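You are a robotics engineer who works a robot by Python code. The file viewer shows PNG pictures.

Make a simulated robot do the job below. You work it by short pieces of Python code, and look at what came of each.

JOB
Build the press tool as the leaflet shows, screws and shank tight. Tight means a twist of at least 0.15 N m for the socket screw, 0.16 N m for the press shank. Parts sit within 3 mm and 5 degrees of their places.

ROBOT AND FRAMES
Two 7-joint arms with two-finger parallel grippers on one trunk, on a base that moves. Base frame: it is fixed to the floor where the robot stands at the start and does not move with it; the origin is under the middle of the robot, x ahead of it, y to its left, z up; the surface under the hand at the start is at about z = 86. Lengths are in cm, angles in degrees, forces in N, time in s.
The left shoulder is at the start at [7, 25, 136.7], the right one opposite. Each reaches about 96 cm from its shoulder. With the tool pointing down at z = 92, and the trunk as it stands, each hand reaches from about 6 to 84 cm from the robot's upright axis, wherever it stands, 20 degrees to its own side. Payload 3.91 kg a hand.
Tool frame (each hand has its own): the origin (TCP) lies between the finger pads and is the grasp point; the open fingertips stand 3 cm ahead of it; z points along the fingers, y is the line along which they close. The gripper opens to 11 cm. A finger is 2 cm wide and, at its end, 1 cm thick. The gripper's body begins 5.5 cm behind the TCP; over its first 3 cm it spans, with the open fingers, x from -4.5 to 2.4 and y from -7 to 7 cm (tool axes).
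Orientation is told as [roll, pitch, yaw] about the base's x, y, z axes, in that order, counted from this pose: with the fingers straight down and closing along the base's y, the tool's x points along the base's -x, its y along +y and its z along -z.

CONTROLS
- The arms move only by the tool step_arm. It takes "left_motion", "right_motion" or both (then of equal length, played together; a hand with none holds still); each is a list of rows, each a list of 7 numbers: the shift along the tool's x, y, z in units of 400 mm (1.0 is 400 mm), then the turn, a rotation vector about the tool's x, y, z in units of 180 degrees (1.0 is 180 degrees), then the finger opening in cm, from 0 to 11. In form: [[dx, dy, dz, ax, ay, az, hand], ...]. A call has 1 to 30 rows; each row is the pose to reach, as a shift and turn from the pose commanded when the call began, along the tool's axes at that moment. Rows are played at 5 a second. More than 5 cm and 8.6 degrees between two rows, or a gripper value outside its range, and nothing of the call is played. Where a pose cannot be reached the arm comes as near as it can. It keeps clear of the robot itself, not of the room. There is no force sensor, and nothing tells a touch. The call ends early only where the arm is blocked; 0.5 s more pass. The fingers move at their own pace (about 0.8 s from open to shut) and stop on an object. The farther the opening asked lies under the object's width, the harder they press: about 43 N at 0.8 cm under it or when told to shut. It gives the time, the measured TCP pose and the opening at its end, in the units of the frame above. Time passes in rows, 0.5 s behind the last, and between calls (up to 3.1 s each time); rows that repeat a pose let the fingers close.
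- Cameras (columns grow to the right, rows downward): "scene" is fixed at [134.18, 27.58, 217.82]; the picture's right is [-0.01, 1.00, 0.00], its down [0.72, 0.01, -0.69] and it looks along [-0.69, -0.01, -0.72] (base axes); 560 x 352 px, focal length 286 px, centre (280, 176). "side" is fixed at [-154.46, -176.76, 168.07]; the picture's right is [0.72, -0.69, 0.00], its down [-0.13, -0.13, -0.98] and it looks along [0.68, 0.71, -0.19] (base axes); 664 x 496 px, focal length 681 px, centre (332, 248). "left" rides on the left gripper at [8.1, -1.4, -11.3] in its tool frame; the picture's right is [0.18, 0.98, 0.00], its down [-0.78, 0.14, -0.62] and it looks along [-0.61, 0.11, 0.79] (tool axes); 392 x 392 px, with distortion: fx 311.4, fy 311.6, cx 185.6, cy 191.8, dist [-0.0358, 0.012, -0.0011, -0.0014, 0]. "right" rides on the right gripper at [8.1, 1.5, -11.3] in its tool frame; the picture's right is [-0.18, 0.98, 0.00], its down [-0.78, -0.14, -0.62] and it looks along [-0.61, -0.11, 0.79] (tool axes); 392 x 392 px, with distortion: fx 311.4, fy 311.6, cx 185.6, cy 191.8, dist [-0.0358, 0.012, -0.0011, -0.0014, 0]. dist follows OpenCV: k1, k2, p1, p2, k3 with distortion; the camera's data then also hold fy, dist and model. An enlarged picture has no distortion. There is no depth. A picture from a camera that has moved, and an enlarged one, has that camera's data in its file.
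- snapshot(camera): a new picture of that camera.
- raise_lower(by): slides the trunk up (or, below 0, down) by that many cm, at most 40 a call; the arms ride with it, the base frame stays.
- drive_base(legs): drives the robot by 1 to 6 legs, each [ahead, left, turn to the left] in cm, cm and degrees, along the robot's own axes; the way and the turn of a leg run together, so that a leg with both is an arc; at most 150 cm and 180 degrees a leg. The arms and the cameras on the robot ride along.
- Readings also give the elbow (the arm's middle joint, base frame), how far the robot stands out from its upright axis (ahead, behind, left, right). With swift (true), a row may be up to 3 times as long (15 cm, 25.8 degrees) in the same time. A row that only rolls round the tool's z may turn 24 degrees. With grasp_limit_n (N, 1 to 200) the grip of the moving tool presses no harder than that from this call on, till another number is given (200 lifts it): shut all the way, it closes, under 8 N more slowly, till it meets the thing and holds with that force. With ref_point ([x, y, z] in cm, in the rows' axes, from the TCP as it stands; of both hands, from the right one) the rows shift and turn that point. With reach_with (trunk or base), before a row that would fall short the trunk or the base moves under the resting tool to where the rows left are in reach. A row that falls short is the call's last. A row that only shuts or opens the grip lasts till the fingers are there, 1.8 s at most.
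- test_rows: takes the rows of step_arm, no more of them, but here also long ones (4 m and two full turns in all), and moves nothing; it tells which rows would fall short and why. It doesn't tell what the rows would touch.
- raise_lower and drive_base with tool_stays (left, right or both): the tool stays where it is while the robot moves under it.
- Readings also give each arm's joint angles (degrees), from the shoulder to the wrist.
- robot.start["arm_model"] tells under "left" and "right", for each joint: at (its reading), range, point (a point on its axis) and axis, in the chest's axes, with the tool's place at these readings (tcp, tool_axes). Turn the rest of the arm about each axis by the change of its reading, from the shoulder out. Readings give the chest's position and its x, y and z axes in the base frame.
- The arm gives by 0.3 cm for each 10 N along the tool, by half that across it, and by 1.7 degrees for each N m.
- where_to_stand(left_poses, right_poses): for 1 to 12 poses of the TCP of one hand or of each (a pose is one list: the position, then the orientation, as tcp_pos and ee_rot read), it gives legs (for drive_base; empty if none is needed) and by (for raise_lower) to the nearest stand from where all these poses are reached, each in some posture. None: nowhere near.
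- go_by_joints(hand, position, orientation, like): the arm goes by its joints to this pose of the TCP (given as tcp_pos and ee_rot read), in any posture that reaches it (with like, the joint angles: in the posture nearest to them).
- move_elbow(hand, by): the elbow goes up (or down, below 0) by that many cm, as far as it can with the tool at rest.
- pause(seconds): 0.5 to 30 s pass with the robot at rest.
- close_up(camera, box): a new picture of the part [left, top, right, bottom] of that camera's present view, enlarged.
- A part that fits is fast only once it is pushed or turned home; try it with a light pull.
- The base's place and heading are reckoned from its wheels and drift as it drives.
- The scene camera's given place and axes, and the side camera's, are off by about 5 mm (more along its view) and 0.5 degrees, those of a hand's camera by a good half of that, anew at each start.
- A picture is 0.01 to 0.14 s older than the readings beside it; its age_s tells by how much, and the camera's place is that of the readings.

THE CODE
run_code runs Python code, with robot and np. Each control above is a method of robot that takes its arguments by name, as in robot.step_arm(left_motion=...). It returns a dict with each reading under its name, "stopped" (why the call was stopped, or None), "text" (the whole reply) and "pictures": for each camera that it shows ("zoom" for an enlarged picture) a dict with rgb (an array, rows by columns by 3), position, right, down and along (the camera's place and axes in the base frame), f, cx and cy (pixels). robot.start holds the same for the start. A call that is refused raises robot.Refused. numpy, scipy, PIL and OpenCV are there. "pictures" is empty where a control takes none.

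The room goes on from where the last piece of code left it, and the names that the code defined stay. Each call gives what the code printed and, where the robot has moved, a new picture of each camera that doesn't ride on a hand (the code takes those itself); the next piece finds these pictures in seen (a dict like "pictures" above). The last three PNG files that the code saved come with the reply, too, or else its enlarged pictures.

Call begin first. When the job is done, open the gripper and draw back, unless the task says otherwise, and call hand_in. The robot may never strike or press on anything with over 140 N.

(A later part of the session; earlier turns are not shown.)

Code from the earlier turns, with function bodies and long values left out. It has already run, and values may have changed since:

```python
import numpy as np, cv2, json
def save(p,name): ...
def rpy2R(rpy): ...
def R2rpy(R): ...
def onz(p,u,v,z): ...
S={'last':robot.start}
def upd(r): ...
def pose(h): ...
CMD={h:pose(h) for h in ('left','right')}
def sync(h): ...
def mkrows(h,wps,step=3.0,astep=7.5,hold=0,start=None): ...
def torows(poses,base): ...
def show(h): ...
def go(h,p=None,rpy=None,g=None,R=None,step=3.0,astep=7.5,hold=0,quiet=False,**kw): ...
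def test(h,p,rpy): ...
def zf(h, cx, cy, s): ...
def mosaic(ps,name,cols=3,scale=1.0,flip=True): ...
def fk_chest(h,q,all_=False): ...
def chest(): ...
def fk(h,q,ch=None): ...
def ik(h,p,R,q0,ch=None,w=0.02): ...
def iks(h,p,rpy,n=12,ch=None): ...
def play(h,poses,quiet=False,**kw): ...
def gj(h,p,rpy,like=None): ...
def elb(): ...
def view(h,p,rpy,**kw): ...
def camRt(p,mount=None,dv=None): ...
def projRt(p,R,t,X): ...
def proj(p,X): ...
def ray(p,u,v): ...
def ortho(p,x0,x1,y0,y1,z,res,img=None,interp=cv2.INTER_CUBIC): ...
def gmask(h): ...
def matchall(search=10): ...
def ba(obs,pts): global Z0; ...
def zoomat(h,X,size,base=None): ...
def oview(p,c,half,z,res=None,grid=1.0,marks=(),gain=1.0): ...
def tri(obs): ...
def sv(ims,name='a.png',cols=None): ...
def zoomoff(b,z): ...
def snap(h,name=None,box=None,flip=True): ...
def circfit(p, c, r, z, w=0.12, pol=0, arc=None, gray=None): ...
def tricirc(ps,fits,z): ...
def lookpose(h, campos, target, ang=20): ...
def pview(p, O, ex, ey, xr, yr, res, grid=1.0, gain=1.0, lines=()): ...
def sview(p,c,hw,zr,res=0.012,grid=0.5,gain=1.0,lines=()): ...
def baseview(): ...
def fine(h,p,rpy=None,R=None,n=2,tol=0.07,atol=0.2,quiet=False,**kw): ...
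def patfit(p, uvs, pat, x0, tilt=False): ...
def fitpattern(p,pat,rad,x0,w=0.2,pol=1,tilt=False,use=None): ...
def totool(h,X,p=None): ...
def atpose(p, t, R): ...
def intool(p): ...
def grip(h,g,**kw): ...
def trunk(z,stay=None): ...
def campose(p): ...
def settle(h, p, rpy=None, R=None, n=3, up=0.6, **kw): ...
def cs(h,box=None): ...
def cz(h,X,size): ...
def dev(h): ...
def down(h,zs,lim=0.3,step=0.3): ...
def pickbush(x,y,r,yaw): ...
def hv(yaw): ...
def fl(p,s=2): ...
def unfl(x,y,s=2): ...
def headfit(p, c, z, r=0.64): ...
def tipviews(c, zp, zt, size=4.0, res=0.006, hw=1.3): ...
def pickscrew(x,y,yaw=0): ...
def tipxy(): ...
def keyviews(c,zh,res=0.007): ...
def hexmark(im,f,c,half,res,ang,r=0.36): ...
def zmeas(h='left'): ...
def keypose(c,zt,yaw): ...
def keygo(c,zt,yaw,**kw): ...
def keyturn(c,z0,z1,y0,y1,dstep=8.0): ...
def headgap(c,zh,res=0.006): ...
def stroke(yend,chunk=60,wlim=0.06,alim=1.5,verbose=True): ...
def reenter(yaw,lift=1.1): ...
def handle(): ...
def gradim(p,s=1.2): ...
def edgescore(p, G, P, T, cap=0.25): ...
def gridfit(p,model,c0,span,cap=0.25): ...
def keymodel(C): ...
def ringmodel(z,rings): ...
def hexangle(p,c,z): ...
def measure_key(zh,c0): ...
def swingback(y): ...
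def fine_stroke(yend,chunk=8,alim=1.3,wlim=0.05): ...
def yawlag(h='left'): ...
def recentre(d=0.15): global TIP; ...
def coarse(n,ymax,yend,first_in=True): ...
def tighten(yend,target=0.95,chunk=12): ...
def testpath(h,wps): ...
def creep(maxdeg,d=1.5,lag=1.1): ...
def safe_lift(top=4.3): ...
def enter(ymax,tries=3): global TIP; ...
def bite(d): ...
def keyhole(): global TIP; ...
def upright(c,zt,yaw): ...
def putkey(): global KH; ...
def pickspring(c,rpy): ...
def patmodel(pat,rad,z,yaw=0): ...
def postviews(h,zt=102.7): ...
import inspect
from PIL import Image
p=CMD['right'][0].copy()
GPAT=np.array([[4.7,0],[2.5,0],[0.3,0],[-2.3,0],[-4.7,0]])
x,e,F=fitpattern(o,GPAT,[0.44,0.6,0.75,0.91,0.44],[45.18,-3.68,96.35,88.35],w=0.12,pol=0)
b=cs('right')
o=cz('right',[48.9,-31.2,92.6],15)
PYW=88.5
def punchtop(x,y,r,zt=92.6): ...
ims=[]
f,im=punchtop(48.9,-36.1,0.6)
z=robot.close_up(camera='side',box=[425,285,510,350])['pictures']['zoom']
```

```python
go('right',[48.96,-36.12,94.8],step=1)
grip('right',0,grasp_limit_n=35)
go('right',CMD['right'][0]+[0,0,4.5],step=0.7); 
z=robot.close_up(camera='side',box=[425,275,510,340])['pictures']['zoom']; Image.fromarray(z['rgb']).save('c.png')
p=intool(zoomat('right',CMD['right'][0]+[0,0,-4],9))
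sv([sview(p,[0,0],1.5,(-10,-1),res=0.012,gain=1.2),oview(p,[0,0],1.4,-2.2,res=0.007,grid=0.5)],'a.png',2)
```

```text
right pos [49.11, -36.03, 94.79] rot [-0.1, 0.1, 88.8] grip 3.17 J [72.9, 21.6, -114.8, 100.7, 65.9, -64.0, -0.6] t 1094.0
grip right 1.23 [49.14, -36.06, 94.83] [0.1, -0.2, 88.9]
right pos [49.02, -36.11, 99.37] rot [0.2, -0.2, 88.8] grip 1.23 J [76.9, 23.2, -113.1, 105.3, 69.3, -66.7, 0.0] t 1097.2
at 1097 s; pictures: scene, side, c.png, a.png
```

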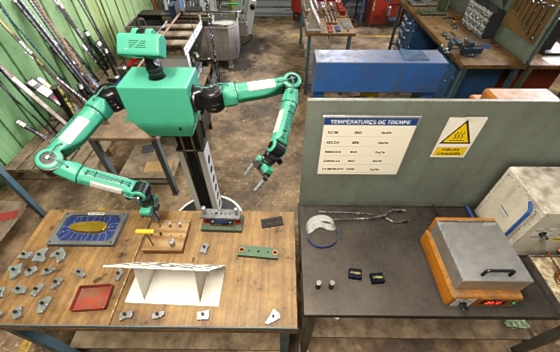

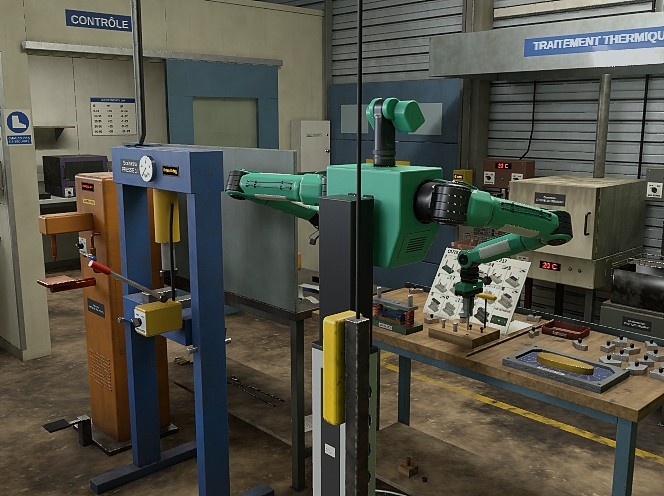

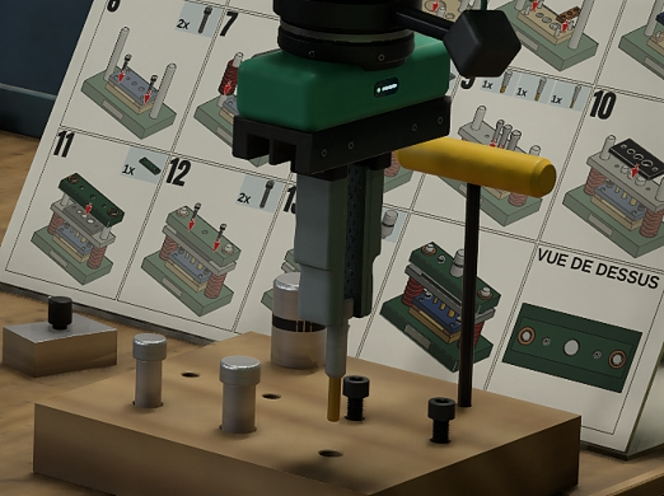

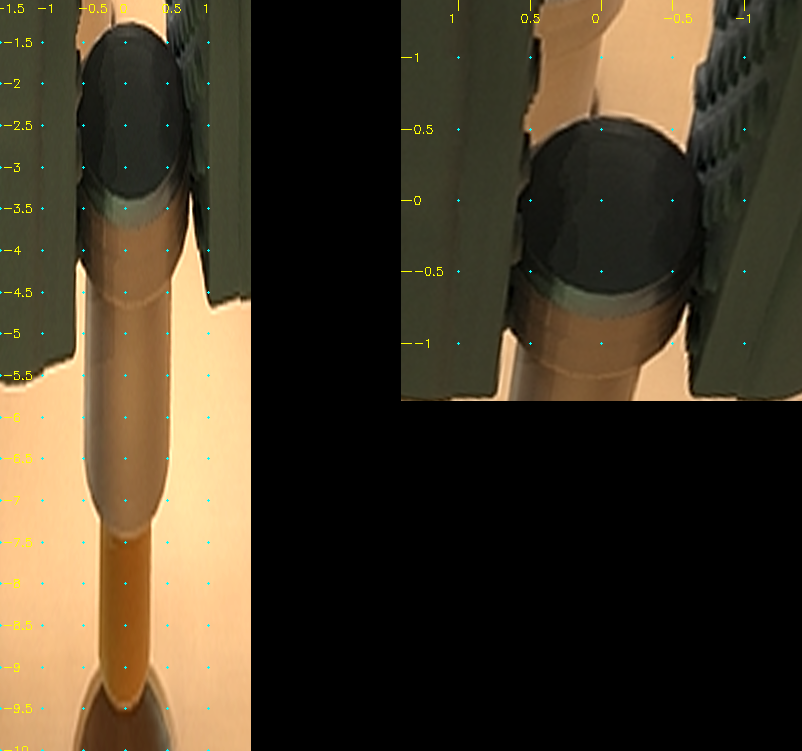

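```python
def tipviews2(c,zp,zt,size=4.5,res=0.007,hw=1.4,own='right',obs='left'):
    a=cz(own,[c[0],c[1],(zp+zt)/2],size); o=zoomat(obs,[c[0],c[1],(zp+zt)/2],size)
    for p in(a,o):
        oo=camRt(p)[1]; d=np.array([c[0]-oo[0],c[1]-oo[1]]); d/=np.linalg.norm(d); print('right dir',np.round([d[1],-d[0]],2))
    return [sview(a,c,hw,(zp-2.0,zt+2.0),res=res,grid=0.5,gain=1.3),sview(o,c,hw,(zp-2.0,zt+2.0),res=res,grid=0.5,gain=1.3)]
go('right',[48.96,-36.12,111.5],quiet=True)
go('right',[45.2,-1.3,111.5],[0,0,PYW],quiet=True)
settle('right',[45.2,-1.3,106.2],[0,0,PYW])
o=cz('right',[45.1,-3.7,96.3],13)
x,e,F=fitpattern(o,GPAT[2:],[0.72,0.88,0.39],[45.15,-3.8,96.3,88.5],w=0.15,pol=0); print(x.round(3),e); print(np.round(F,3))
ims=tipviews2([45.2,-1.3],96.3,97.5)
sv(ims,'a.png',2); sv([oview(o,[45.1,-3.7],(2.5,6.5),96.3,res=0.012,gain=1.2)],'b.png',1)
```

```text
settle [-0.08  0.02  0.4 ] [0.13 0.08 0.34] right pos [45.22, -1.31, 106.41] rot [0.1, -0.2, 88.9] grip 1.23 J [71.1, -23.1, -97.6, 66.5, 73.9, -82.9, 2.7] t 1104.6
[45.237 -3.798 96.271 87.686] 0.2924295570672414
[[ 4.5241e+01 -3.4960e+00  7.1700e-01  1.0000e-02]
 [ 4.5164e+01 -6.0910e+00  8.7200e-01  9.0000e-03]
 [ 4.5041e+01 -8.4950e+00  2.4700e-01  0.0000e+00]]
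right dir [ 0.98 -0.2 ]
right dir [-0.88 -0.48]
at 1105 s; pictures: scene, side, a.png, b.png
```

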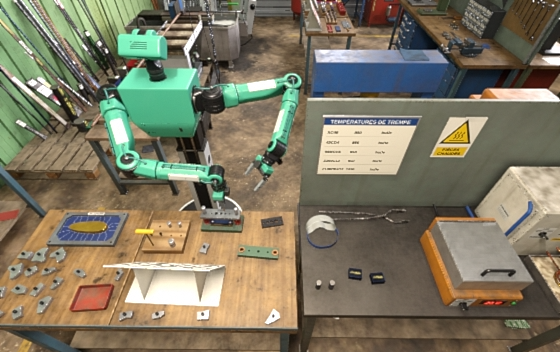

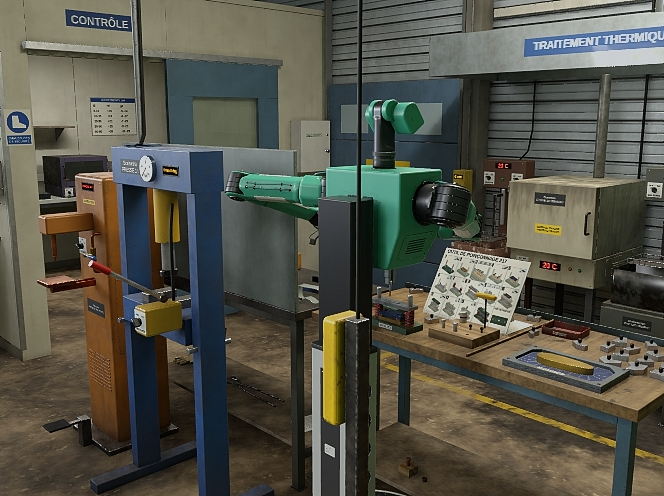

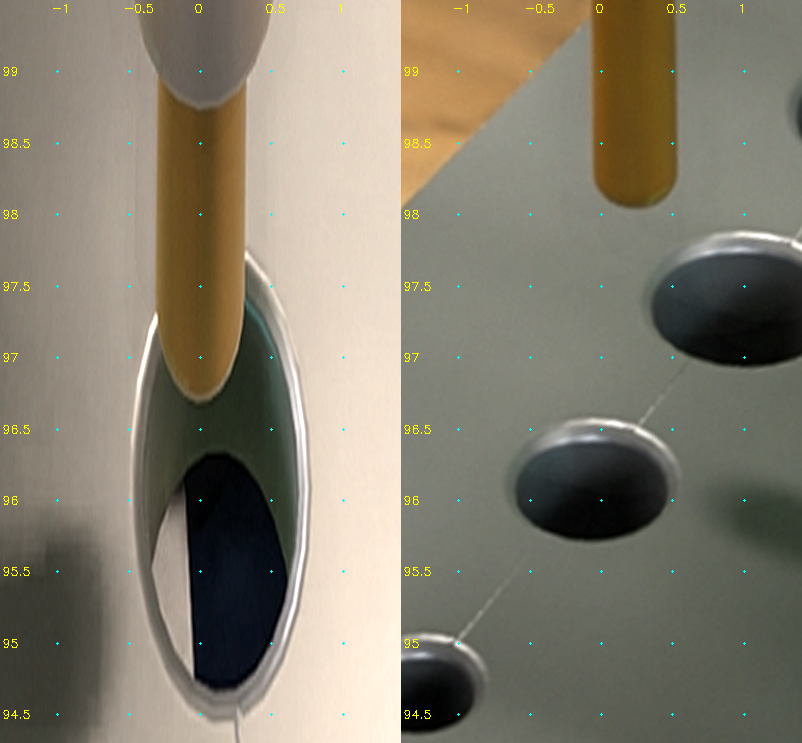

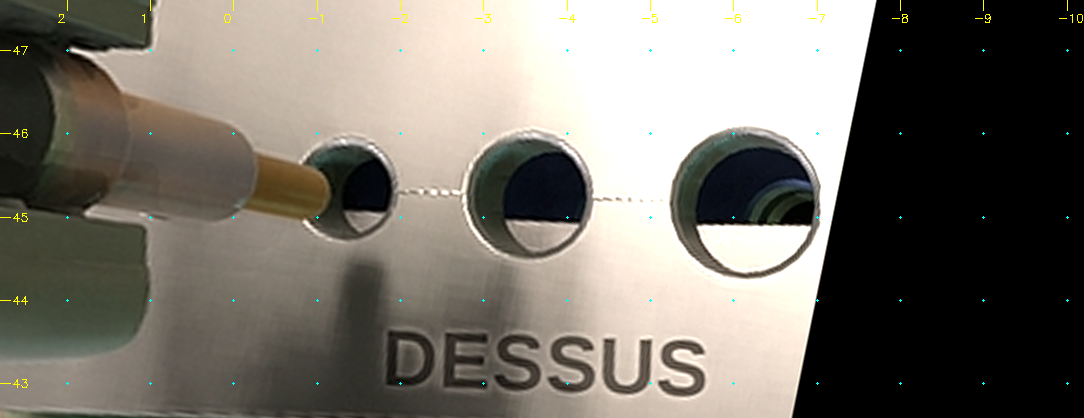

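```python
print(dev('right'),CMD['right'][0])
o=zoomat('left',[45.2,-1.3,100.5],10)
a=cz('right',[45.2,-1.3,100.5],8)
z=robot.close_up(camera='side',box=[365,255,430,320])['pictures']['zoom']
sv([sview(o,[45.2,-1.3],1.5,(95,106),res=0.012,gain=1.4),sview(a,[45.2,-1.3],1.5,(95,106),res=0.012,gain=1.2),sview(z,[45.2,-1.3],2.5,(95,106),res=0.012,gain=1.5)],'a.png',3)
print(robot.start['arm_model']['right'] if 0 else [j['range'] for j in robot.start['arm_model']['right']['joints']] if isinstance(robot.start['arm_model']['right'],dict) and 'joints' in robot.start['arm_model']['right'] else robot.start['arm_model']['right'])
```

```text
(array([ 0.02, -0.01,  0.21]), array([0.2, 0.1, 0.4])) [ 45.2  -1.3 106.2]
{'at': [57.9, 46.04, -49.25, 111.1, -105.79, 112.14, -125.98], 'range': [[-66.0, 170.0], [-23.0, 147.0], [-147.0, 147.0], [2.0, 144.0], [-164.0, 164.0], [-115.0, 115.0], [-172.0, 172.0]], 'point': [[6.46, -17.31, 0.08], [6.46, -24.87, 0.08], [13.53, -33.52, -4.31], [31.65, -52.63, -14.02], [39.74, -44.71, -10.02], [53.37, -25.84, -0.46], [53.4, -25.84, -5.96]], 'axis': [[0.0, -1.0, 0.0009], [-0.528, -0.0008, -0.8492], [0.5895, -0.7202, -0.3659], [0.001, -0.4522, 0.8919], [0.5414, 0.7501, 0.3797], [-0.8093, 0.5873, -0.0063], [0.007, -0.0012, -1.0]], 'slides': [False, False, False, False, False, False, False], 'tcp': [53.5, -25.86, -19.46], 'tool_axes': [[-1.0, -0.0002, -0.007], [-0.0002, 1.0, -0.0012], [0.007, -0.0012, -1.0]]}
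at 1105 s; pictures: a.png
```

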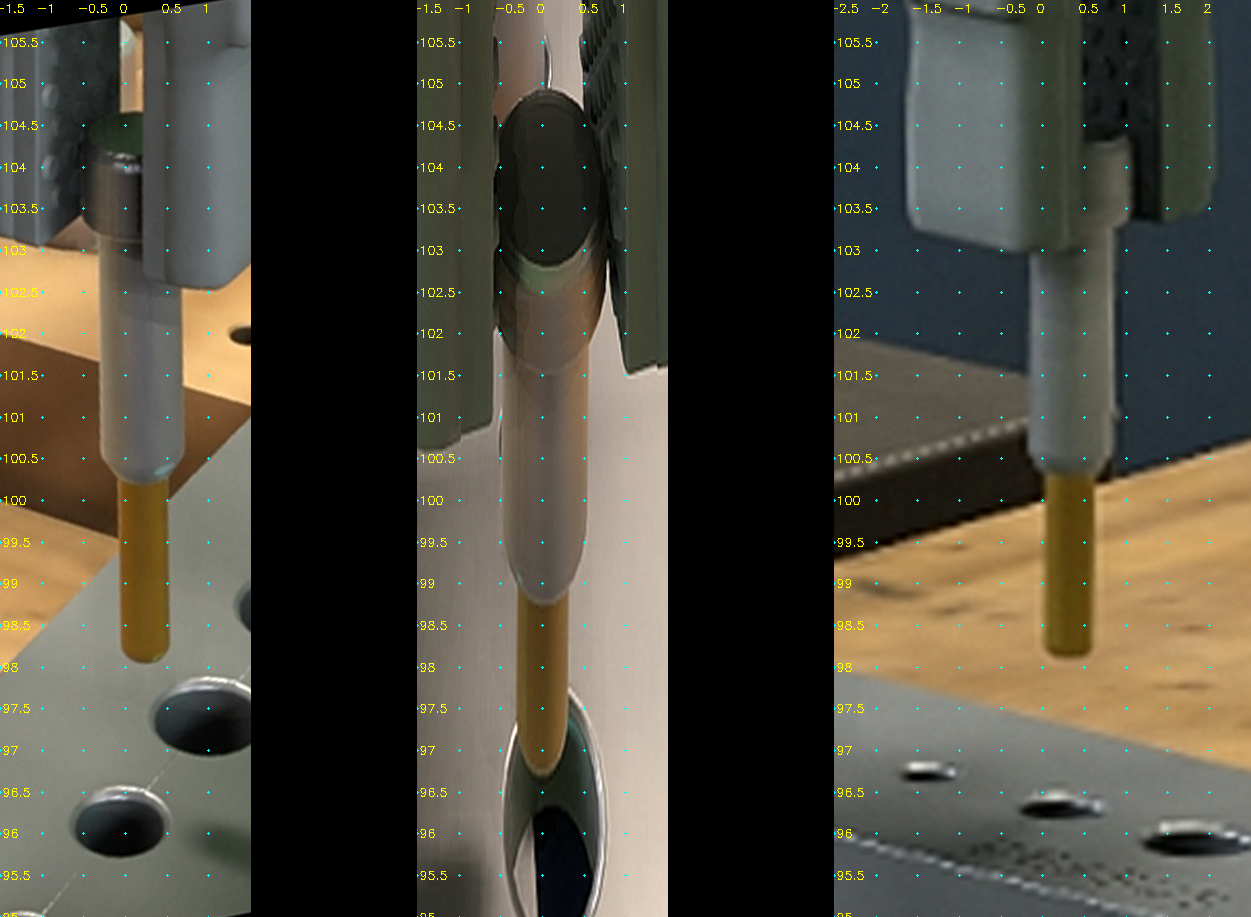

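```python
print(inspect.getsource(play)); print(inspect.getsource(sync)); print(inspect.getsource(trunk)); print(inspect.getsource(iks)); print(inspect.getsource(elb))
print({k:v for k,v in S.items() if k not in('pictures','text')} if isinstance(S,dict) else S)
```

```text
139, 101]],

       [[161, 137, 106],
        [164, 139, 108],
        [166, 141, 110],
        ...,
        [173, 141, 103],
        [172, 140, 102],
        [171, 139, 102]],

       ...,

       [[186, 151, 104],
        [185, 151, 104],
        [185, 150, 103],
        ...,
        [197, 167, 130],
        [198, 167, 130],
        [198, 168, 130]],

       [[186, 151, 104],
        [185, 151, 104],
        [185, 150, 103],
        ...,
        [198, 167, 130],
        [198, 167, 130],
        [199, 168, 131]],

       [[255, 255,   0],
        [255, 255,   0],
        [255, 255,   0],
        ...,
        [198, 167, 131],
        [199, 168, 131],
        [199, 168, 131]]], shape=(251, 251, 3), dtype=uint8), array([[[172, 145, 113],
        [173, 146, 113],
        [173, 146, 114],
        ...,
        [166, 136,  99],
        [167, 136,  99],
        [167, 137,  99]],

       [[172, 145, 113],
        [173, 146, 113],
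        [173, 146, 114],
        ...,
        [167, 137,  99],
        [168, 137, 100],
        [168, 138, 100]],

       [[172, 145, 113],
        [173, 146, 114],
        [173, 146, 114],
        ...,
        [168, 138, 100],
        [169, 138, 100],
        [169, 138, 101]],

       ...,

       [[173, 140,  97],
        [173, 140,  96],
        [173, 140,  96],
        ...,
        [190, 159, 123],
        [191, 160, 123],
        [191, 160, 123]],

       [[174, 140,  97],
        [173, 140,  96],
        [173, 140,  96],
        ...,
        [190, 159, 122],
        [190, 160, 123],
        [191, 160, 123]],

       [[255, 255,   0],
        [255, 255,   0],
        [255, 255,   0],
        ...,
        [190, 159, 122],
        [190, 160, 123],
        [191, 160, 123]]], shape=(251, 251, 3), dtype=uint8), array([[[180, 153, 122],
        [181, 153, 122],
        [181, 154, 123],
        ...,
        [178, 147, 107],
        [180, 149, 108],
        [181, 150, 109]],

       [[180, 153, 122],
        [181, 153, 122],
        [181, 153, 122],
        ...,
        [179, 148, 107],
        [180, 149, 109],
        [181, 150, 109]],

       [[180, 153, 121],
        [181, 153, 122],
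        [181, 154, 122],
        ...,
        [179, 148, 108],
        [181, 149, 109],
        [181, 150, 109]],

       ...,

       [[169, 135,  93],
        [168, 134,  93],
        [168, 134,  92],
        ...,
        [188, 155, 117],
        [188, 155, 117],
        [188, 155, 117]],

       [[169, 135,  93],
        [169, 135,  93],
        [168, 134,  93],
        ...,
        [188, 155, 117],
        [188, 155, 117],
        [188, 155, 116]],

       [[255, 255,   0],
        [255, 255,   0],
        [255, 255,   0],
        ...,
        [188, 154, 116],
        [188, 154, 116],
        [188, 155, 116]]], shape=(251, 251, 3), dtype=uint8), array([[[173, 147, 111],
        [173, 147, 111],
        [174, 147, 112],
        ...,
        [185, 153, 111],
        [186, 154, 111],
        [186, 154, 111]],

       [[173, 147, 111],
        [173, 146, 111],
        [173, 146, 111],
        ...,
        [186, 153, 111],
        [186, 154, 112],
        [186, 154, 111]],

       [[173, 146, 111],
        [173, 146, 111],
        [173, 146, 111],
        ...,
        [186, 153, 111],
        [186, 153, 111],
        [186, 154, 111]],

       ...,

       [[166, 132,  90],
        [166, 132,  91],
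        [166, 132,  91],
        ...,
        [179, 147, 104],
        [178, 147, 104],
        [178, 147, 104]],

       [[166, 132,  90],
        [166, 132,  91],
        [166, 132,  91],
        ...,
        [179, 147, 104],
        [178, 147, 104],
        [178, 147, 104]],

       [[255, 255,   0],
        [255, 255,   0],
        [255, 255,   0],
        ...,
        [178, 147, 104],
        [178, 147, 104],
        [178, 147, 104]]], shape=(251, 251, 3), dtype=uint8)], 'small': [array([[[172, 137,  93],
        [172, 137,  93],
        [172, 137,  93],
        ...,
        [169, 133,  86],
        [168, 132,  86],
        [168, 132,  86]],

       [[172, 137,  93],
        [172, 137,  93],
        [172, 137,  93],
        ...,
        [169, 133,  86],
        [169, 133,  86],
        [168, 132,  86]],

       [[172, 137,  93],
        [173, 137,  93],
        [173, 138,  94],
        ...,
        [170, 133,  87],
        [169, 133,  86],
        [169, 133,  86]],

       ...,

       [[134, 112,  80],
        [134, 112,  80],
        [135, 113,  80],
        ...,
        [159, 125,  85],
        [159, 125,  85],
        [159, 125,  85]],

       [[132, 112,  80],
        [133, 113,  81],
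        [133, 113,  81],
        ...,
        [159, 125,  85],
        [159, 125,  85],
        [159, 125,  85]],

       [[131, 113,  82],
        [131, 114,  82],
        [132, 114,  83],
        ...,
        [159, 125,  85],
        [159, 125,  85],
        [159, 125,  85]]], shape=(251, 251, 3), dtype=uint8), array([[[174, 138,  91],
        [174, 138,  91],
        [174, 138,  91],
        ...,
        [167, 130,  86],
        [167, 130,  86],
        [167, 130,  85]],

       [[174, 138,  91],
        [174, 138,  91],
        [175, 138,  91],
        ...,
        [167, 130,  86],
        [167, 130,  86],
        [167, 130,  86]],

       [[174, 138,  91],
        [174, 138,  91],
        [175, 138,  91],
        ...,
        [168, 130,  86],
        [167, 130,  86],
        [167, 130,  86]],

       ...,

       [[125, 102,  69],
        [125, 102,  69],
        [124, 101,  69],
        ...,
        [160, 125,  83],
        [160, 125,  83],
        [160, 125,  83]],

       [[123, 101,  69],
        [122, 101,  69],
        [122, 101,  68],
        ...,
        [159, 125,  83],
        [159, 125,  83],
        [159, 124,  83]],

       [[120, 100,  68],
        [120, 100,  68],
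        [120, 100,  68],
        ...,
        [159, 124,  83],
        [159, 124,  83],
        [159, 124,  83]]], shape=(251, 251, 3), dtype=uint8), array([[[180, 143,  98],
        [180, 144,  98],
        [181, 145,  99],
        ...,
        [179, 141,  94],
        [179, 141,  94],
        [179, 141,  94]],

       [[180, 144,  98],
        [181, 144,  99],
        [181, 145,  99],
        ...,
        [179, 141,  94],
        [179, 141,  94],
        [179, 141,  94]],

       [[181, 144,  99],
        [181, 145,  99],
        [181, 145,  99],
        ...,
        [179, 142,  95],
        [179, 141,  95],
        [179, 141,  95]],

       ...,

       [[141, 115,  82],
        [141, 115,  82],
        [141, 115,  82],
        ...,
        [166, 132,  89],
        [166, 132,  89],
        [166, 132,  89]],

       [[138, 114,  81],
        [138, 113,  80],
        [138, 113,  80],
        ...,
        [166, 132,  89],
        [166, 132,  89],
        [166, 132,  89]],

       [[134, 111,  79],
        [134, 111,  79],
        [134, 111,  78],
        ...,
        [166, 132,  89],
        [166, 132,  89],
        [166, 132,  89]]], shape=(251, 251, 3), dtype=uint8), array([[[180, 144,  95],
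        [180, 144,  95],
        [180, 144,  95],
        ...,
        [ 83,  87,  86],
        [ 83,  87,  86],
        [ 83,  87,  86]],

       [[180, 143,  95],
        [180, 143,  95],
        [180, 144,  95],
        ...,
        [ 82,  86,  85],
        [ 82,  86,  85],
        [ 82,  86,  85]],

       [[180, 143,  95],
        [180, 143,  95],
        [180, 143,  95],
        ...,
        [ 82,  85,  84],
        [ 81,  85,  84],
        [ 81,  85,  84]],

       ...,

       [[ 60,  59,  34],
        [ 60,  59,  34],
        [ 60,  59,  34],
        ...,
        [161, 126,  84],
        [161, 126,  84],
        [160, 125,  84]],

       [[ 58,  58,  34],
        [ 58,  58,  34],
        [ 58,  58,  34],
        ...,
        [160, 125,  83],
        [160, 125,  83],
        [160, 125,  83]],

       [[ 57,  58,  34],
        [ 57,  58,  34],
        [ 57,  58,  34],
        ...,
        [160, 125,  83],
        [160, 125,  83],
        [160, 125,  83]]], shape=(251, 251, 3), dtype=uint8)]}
at 1105 s; pictures: none, as the robot has not moved
```

```python
print(S['last']['right_elbow'],S['last']['chest position'])
r=upd(robot.move_elbow(hand='right',by=4)); print(r['stopped'],r['right_elbow'],r['chest position']); show('right'); print(dev('right'))
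```

```text
[43.96, -38.46, 130.56] [3.25, -30.32, 142.33]
None [43.96, -38.46, 130.56] [3.25, -30.32, 142.33]
right pos [45.23, -1.32, 106.43] rot [0.1, -0.2, 88.9] grip 1.23 J [71.1, -23.1, -97.6, 66.5, 73.9, -83.0, 2.7] t 1105.0
(array([ 0.03, -0.02,  0.23]), array([0.2, 0.1, 0.4]))
at 1105 s; pictures: scene, side
```

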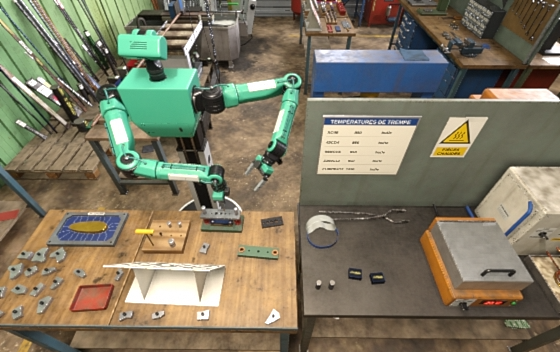

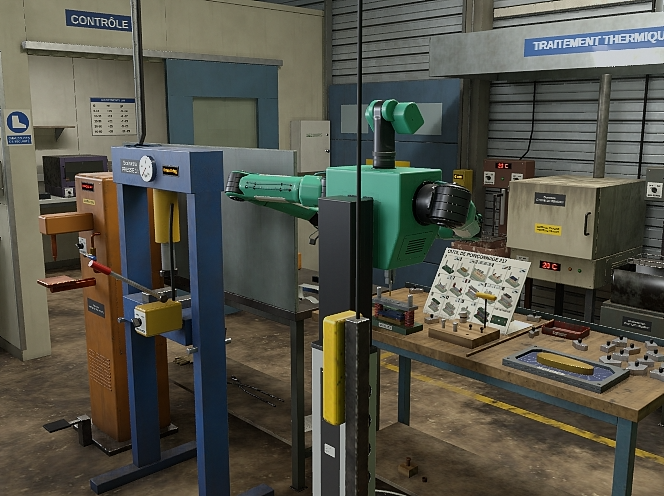

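```python
print(r['text'][:600])
print(testpath('right',[([45.35,-1.05,z],[0,0,PYW]) for z in (106,105,104,103,102,101,100,99.4)]))
q0=np.array(S['last']['right_joint angles'])
for q in iks('right',[45.35,-1.05,99.4],[0,0,PYW],n=30): print(q.round(0))
```

```text
clock: 1105.0
left_tcp_pos: [37.51, 14.56, 115.36]
left_ee_rot: [0.3, -42.2, -63.0]
left_grip_width: 10.98
left_joint angles: [83.8, 111.0, -107.9, 123.6, 121.2, -46.8, -72.3]
left_elbow: [-2.51, 32.05, 143.14]
right_tcp_pos: [45.23, -1.32, 106.43]
right_ee_rot: [0.1, -0.2, 88.9]
right_grip_width: 1.23
right_joint angles: [71.1, -23.1, -97.6, 66.5, 73.9, -83.0, 2.7]
right_elbow: [43.96, -38.46, 130.56]
right hand out of reach, approached as far as the arm can: row 1
trunk travel left (down, up): [-85.9, 8.1]
robot x, y, heading: [3.05, -30.74, -0.3]
stands out: [49.0, 29.0, 70.2, 32.4]
chest p
right hand would fall short: row 1, 2, 3, 4, 5, 6, 7, 8 (row 1: the arm would meet the robot's body; short by 0.4 cm and 0.0 degrees; the last pose is in reach with the trunk moved by -10.0 cm; with reach_with the robot looks for a place from which the rows are in reach)
at 1105 s; pictures: scene, side
```

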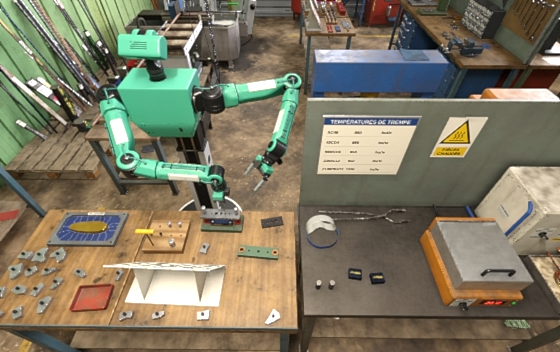

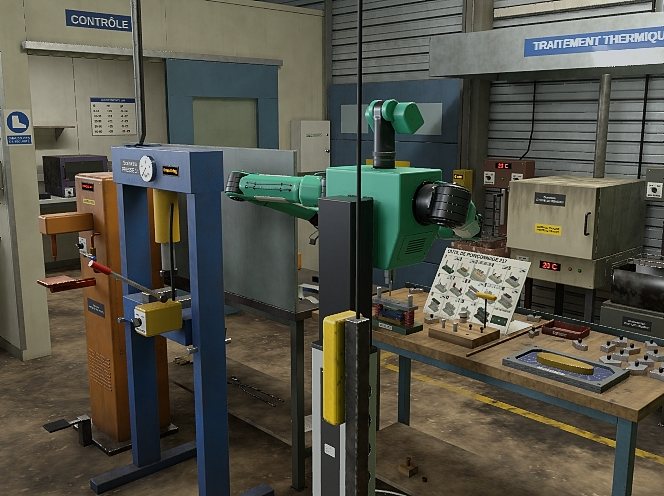

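```python
sync('right')
go('right',[45.2,-4.5,110.5],[0,0,PYW])
trunk(132.5,stay='both'); show('right'); show('left'); print(elb(),S['last']['right_elbow'])
print(testpath('right',[([45.35,-1.05,z],[0,0,PYW]) for z in (110,106,105,104,103,102,101,100,99.4)]))
```

```text
right pos [45.09, -4.64, 110.38] rot [0.0, 0.5, 88.3] grip 1.23 J [74.4, -17.9, -94.6, 76.1, 75.3, -87.1, 6.6] t 1106.5
trunk None [3.19, -30.42, 132.71] [37.68, 14.5, 115.37] [45.06, -4.5, 110.55]
right pos [45.06, -4.5, 110.55] rot [0.0, 0.5, 88.3] grip 1.23 J [81.4, -17.9, -86.7, 79.2, 80.7, -94.5, 8.1] t 1108.6
left pos [37.68, 14.5, 115.37] rot [0.3, -42.2, -63.0] grip 10.98 J [86.4, 115.1, -93.0, 127.0, 124.0, -59.8, -62.6] t 1108.6
(array([ -5.1 ,  31.24, 133.2 ]), 36.9) [46.96, -41.82, 127.45]
every row is in reach
at 1109 s; pictures: scene, side
```

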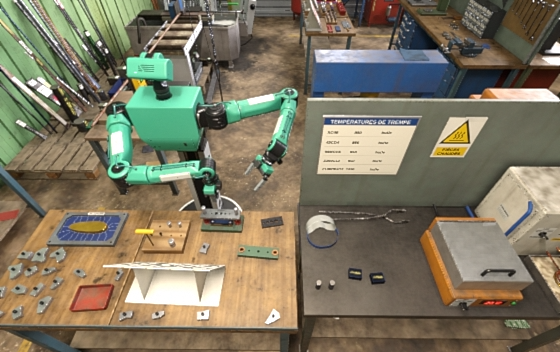

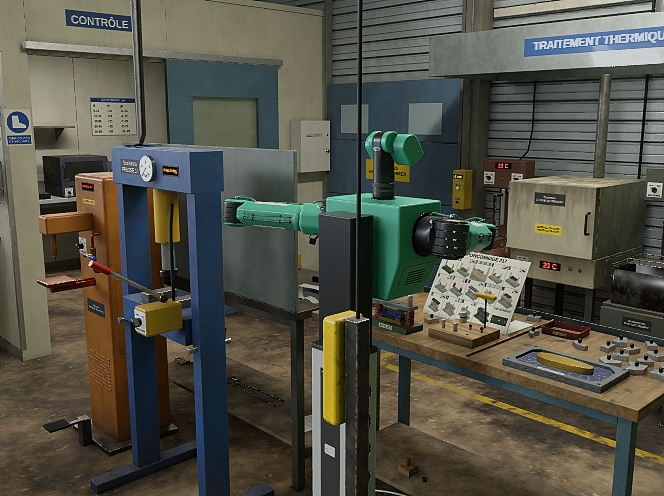

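```python
go('right',[45.3,-1.15,108],[0,0,PYW],quiet=True)
settle('right',[45.3,-1.15,105.2],[0,0,PYW]); print(dev('right'))
ims=tipviews2([45.3,-1.2],96.3,97.0)
sv(ims,'a.png',2)
```

```text
settle [ 0.12  0.04 -0.09] [ 0.22 -0.27 -0.24] right pos [45.24, -1.1, 105.15] rot [0.2, -0.1, 88.3] grip 1.23 J [77.0, -22.8, -90.3, 70.4, 77.3, -90.2, 4.7] t 1112.6
(array([-0.06,  0.05, -0.05]), array([ 0.1,  0.2, -0.2]))
right dir [ 0.98 -0.2 ]
right dir [-0.88 -0.48]
at 1113 s; pictures: scene, side, a.png
```

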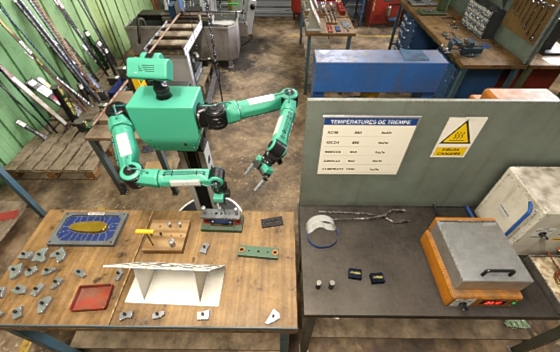

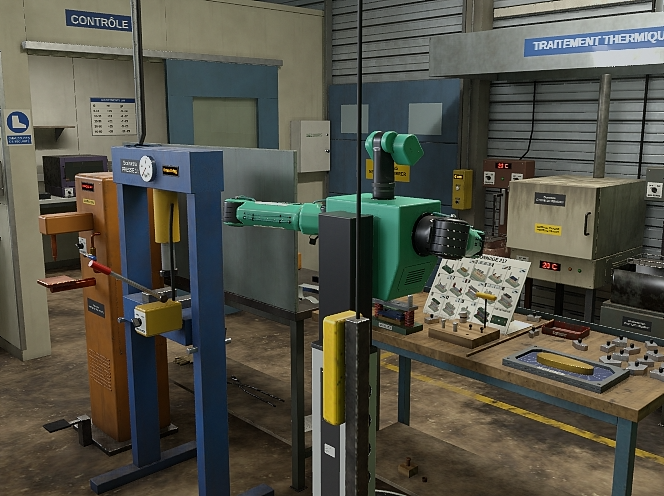

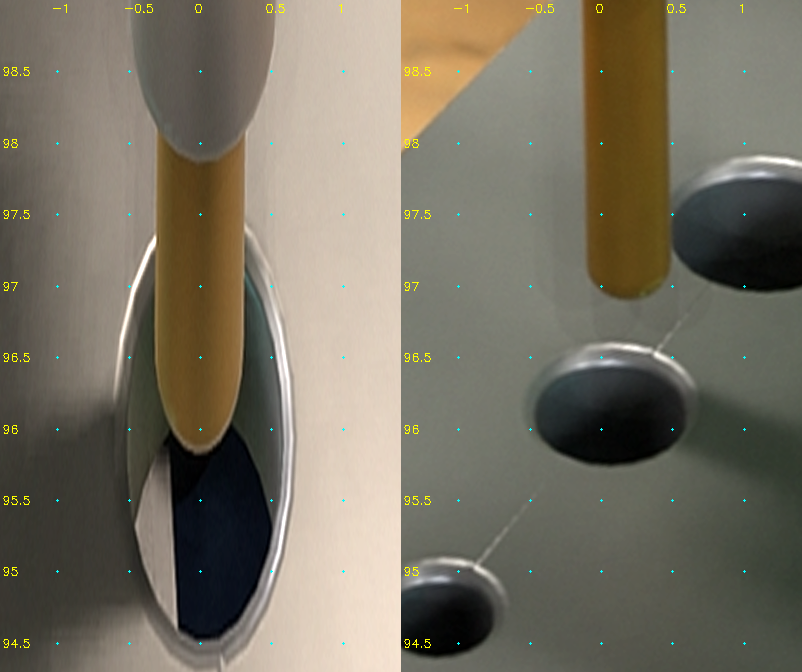

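```python
go('right',CMD['right'][0]+[0.05,0.08,0],quiet=True)
ok=down('right',[104.3,103.3,102.6,102.2,101.8,101.2,100.5,100.0,99.7],lim=0.3,step=0.4); show('right')
o=zoomat('left',[45.2,-1.3,97],8)
z=robot.close_up(camera='side',box=[365,265,430,330])['pictures']['zoom']
sv([sview(o,[45.2,-1.3],2.5,(94,100),res=0.012,gain=1.4),sview(z,[45.2,-1.3],3.5,(89,100),res=0.015,gain=1.7)],'a.png',2)
```

```text
104.3 [-0.05  0.06 -0.08] [ 0.1  0.2 -0.2]
103.3 [-0.09 -0.04 -0.01] [ 0.1  0.2 -0.2]
102.6 [-0.07  0.15 -0.02] [ 0.1  0.2 -0.2]
102.2 [ 0.07  0.07 -0.11] [ 0.1  0.2 -0.2]
101.8 [0.08 0.09 0.11] [ 0.1  0.2 -0.2]
101.2 [-0.09  0.08  0.01] [ 0.1  0.2 -0.2]
100.5 [-0.04  0.16 -0.01] [ 0.1  0.2 -0.2]
100.0 [0.02 0.12 0.04] [ 0.2  0.2 -0.2]
99.7 [0.02 0.12 0.34] [ 0.2  0.2 -0.2]
resists
right pos [45.37, -0.95, 100.04] rot [0.2, -0.2, 88.3] grip 1.23 J [72.6, -23.0, -93.8, 67.8, 74.2, -86.5, 3.3] t 1118.9
at 1119 s; pictures: scene, side, a.png
```

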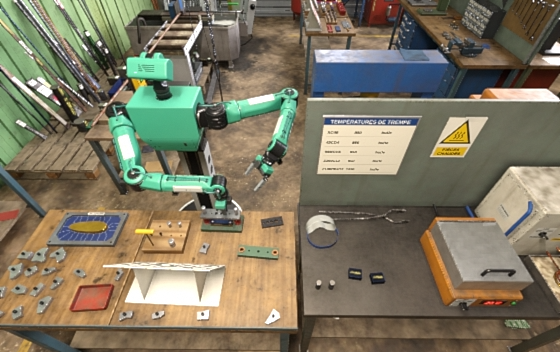

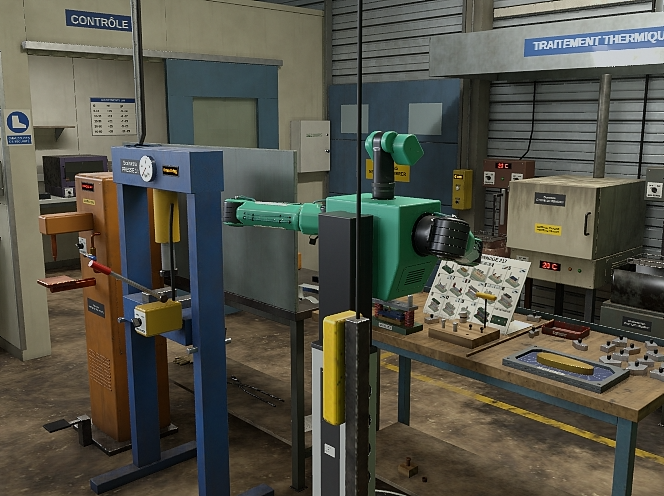

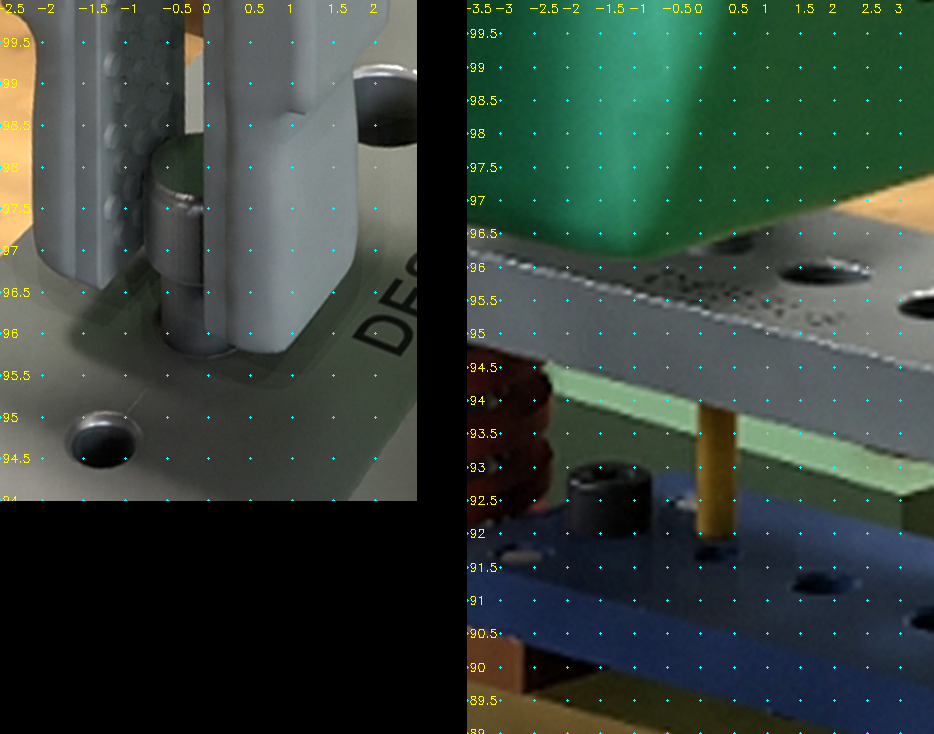

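```python
p=CMD['right'][0].copy(); p[2]=100.1; go('right',p); 
r=upd(robot.raise_lower(by=-0.6)); print(r['stopped']); show('right'); sync('left'); sync('right')
o=zoomat('left',[45.2,-1.3,97],8)
z=robot.close_up(camera='side',box=[365,265,430,330])['pictures']['zoom']
sv([sview(o,[45.2,-1.3],2.5,(94,100),res=0.012,gain=1.4),sview(z,[45.2,-1.3],3.5,(89,100),res=0.015,gain=1.7)],'a.png',2)
```

```text
right pos [45.38, -1.07, 100.43] rot [0.2, -0.1, 88.3] grip 1.23 J [72.9, -23.0, -93.5, 67.8, 74.3, -86.8, 3.3] t 1119.5
None
right pos [45.29, -0.93, 99.97] rot [0.2, -0.1, 88.3] grip 1.23 J [73.3, -23.1, -93.5, 68.0, 74.8, -86.9, 3.5] t 1120.3
at 1120 s; pictures: scene, side, a.png
```

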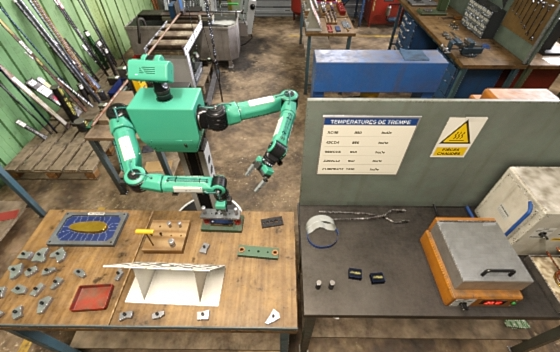

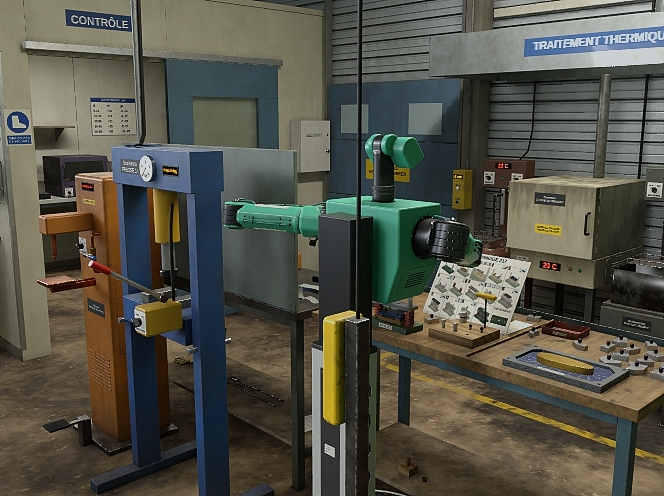

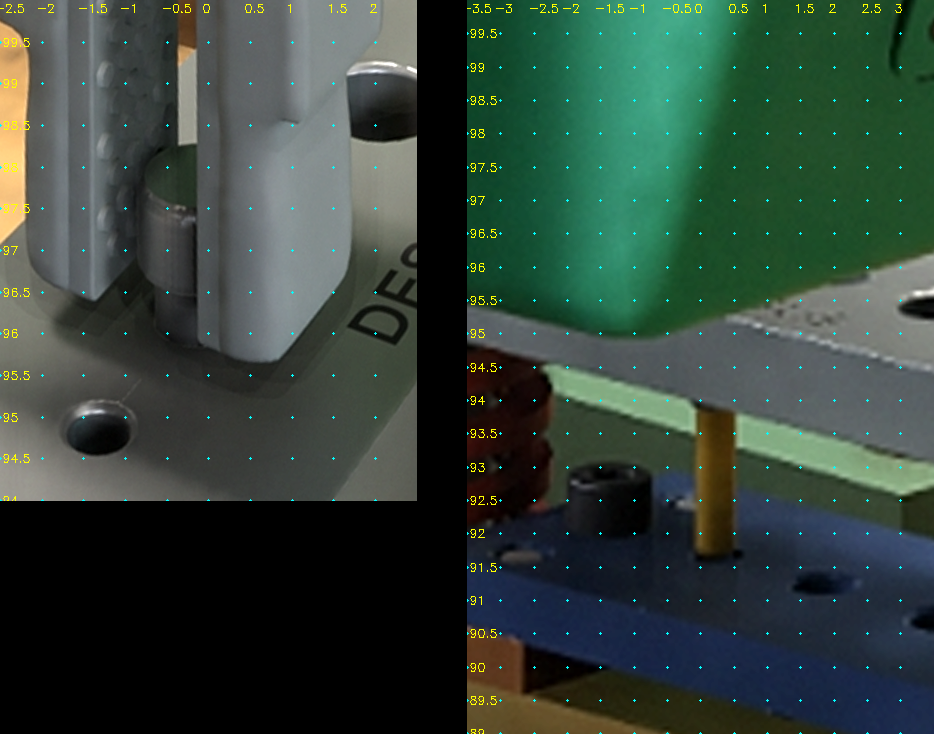

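```python
r=upd(robot.raise_lower(by=-0.35)); print(r['stopped']); show('right'); sync('left'); sync('right')
def pviews(c):
    o=zoomat('left',[c[0],c[1],97],8)
    z=robot.close_up(camera='side',box=[365,265,430,330])['pictures']['zoom']
    return [sview(o,c,2.5,(94,100),res=0.012,gain=1.4),sview(z,c,3.5,(89,100),res=0.015,gain=1.7)]
ims=pviews([45.2,-1.3])
grip('right',2.6)
go('right',CMD['right'][0]+[0,-0.2,2.5],step=1)
ims+=pviews([45.2,-1.3])
sv(ims,'a.png',4)
```

```text
None
right pos [45.15, -1.03, 99.47] rot [0.2, -0.1, 88.3] grip 1.23 J [73.0, -23.1, -93.7, 67.8, 74.6, -86.7, 3.3] t 1120.9
grip right 2.54 [45.15, -1.06, 99.46] [-0.1, 0.1, 88.2]
right pos [45.29, -1.36, 101.94] rot [-0.1, 0.0, 88.2] grip 2.54 J [74.8, -22.5, -91.9, 70.0, 75.2, -88.7, 4.4] t 1122.7
at 1123 s; pictures: scene, side, a.png
```

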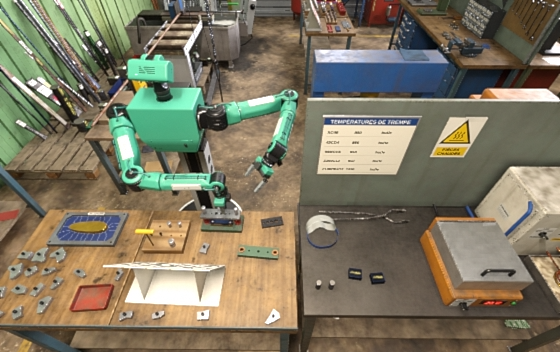

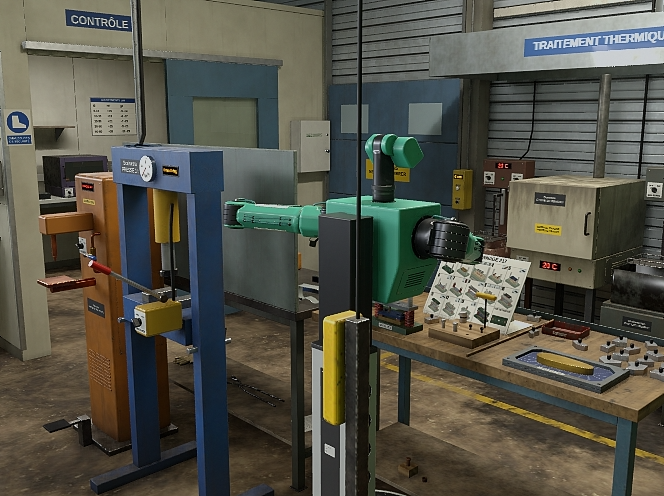

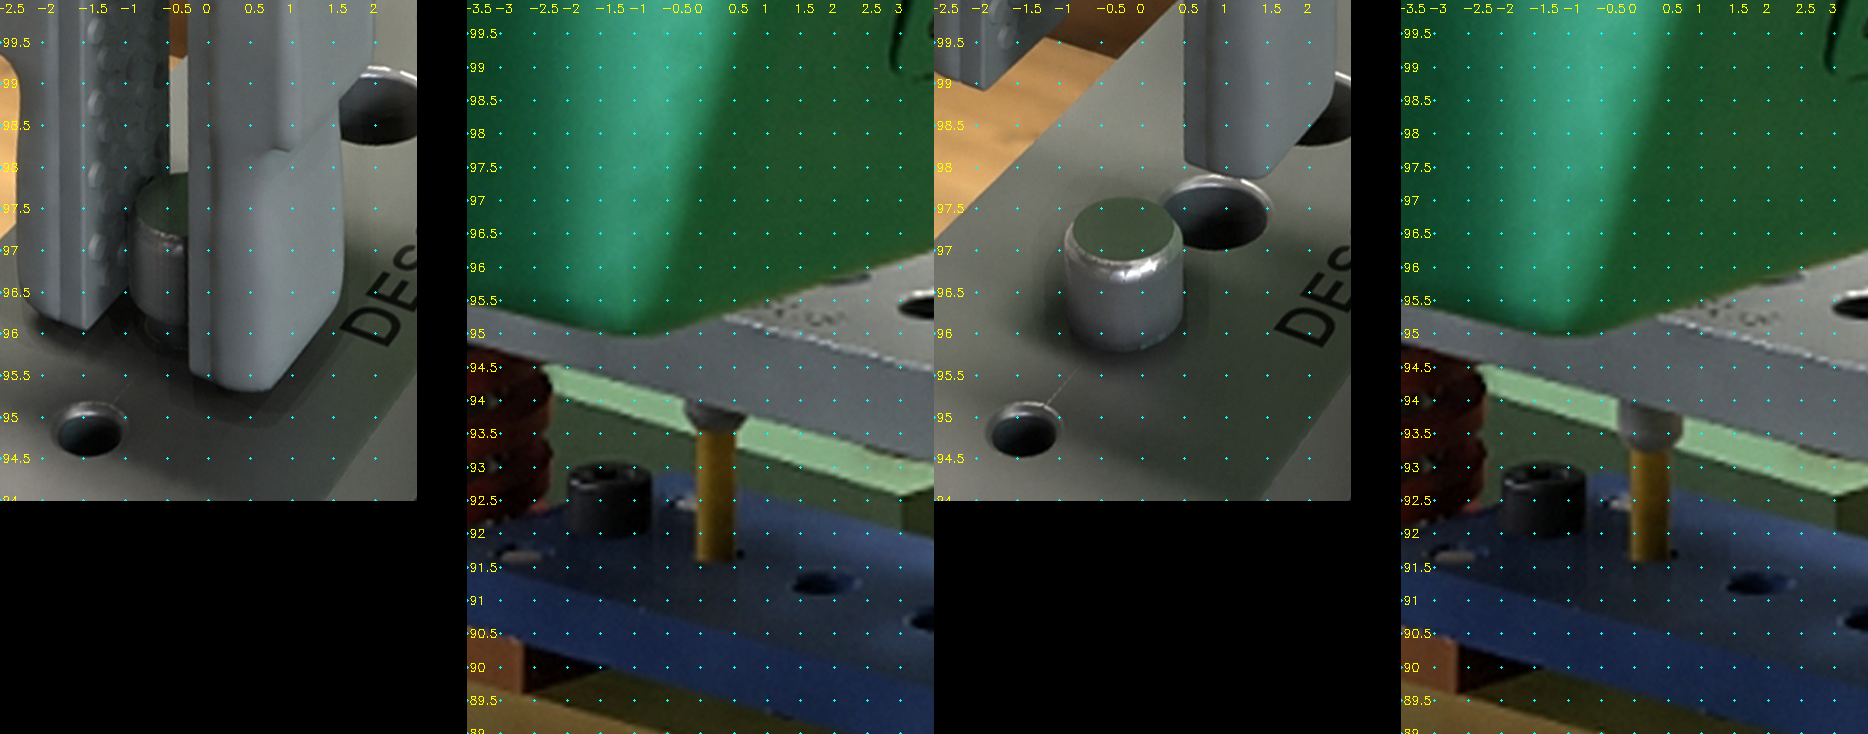

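```python
go('right',[45.2,-4,107],[0,0,PYW],g=3.4,quiet=True)
go('right',[48.95,-25.1,107],[0,0,PYW],quiet=True)
settle('right',[48.95,-25.1,96.5],[0,0,PYW])
f,im=punchtop(48.95,-25.1,0.75); print(f); sv([im],'a.png',1); print(S['last']['right_elbow'])
```

```text
settle [ 0.29 -0.01 -0.01] [-0.03 -0.03  0.33] right pos [48.87, -25.1, 96.45] rot [0.0, 0.1, 88.4] grip 3.37 J [70.7, 11.9, -93.2, 101.5, 69.9, -86.9, 2.2] t 1128.2
[ 4.90405706e+01 -2.50585277e+01  7.86309723e-01  2.86553942e-03]
[47.02, -62.11, 118.35]
at 1128 s; pictures: scene, side, a.png
```

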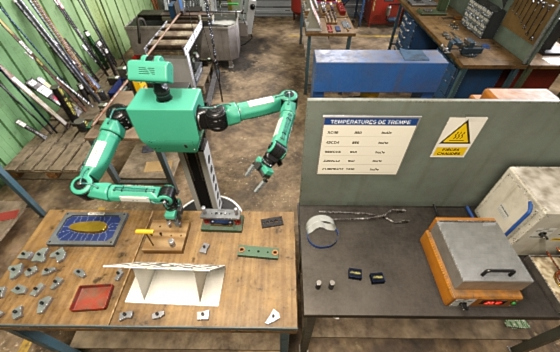

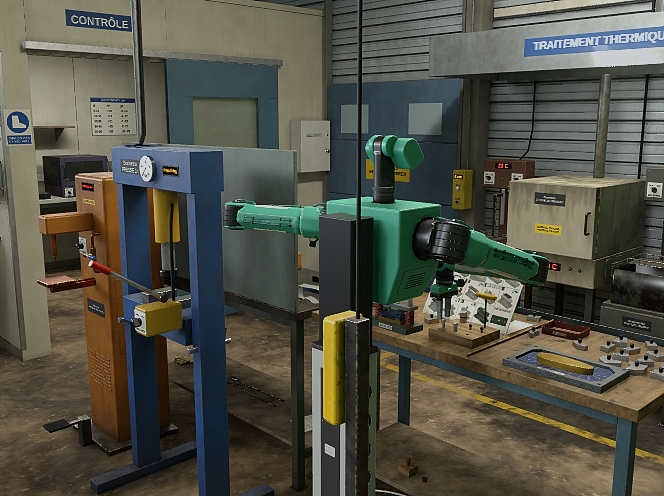

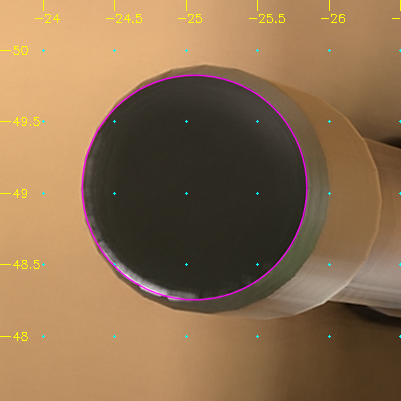

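```python
go('right',[49.03,-25.09,94.8],step=1,quiet=True)
grip('right',0,grasp_limit_n=35)
go('right',CMD['right'][0]+[0,0,4.5],step=0.7,quiet=True)
go('right',[49.03,-25.09,111],quiet=True)
go('right',[45.26,-3.3,111],[0,0,PYW],quiet=True)
settle('right',[45.26,-3.3,105.1],[0,0,PYW]); print(dev('right'))
ims=tipviews2([45.26,-3.4],96.3,97.0)
sv(ims,'a.png',2)
```

```text
grip right 1.57 [48.94, -25.08, 94.87] [-0.3, 0.3, 88.3]
settle [0.01 0.   0.06] [-0.04 -0.09 -0.09] right pos [45.23, -3.25, 105.01] rot [-0.1, 0.0, 88.4] grip 1.57 J [78.3, -19.6, -89.9, 75.7, 78.1, -91.1, 6.6] t 1137.8
(array([-0.03,  0.05, -0.09]), array([-0. , -0.1, -0.1]))
right dir [ 0.98 -0.2 ]
right dir [-0.89 -0.45]
at 1138 s; pictures: scene, side, a.png
```

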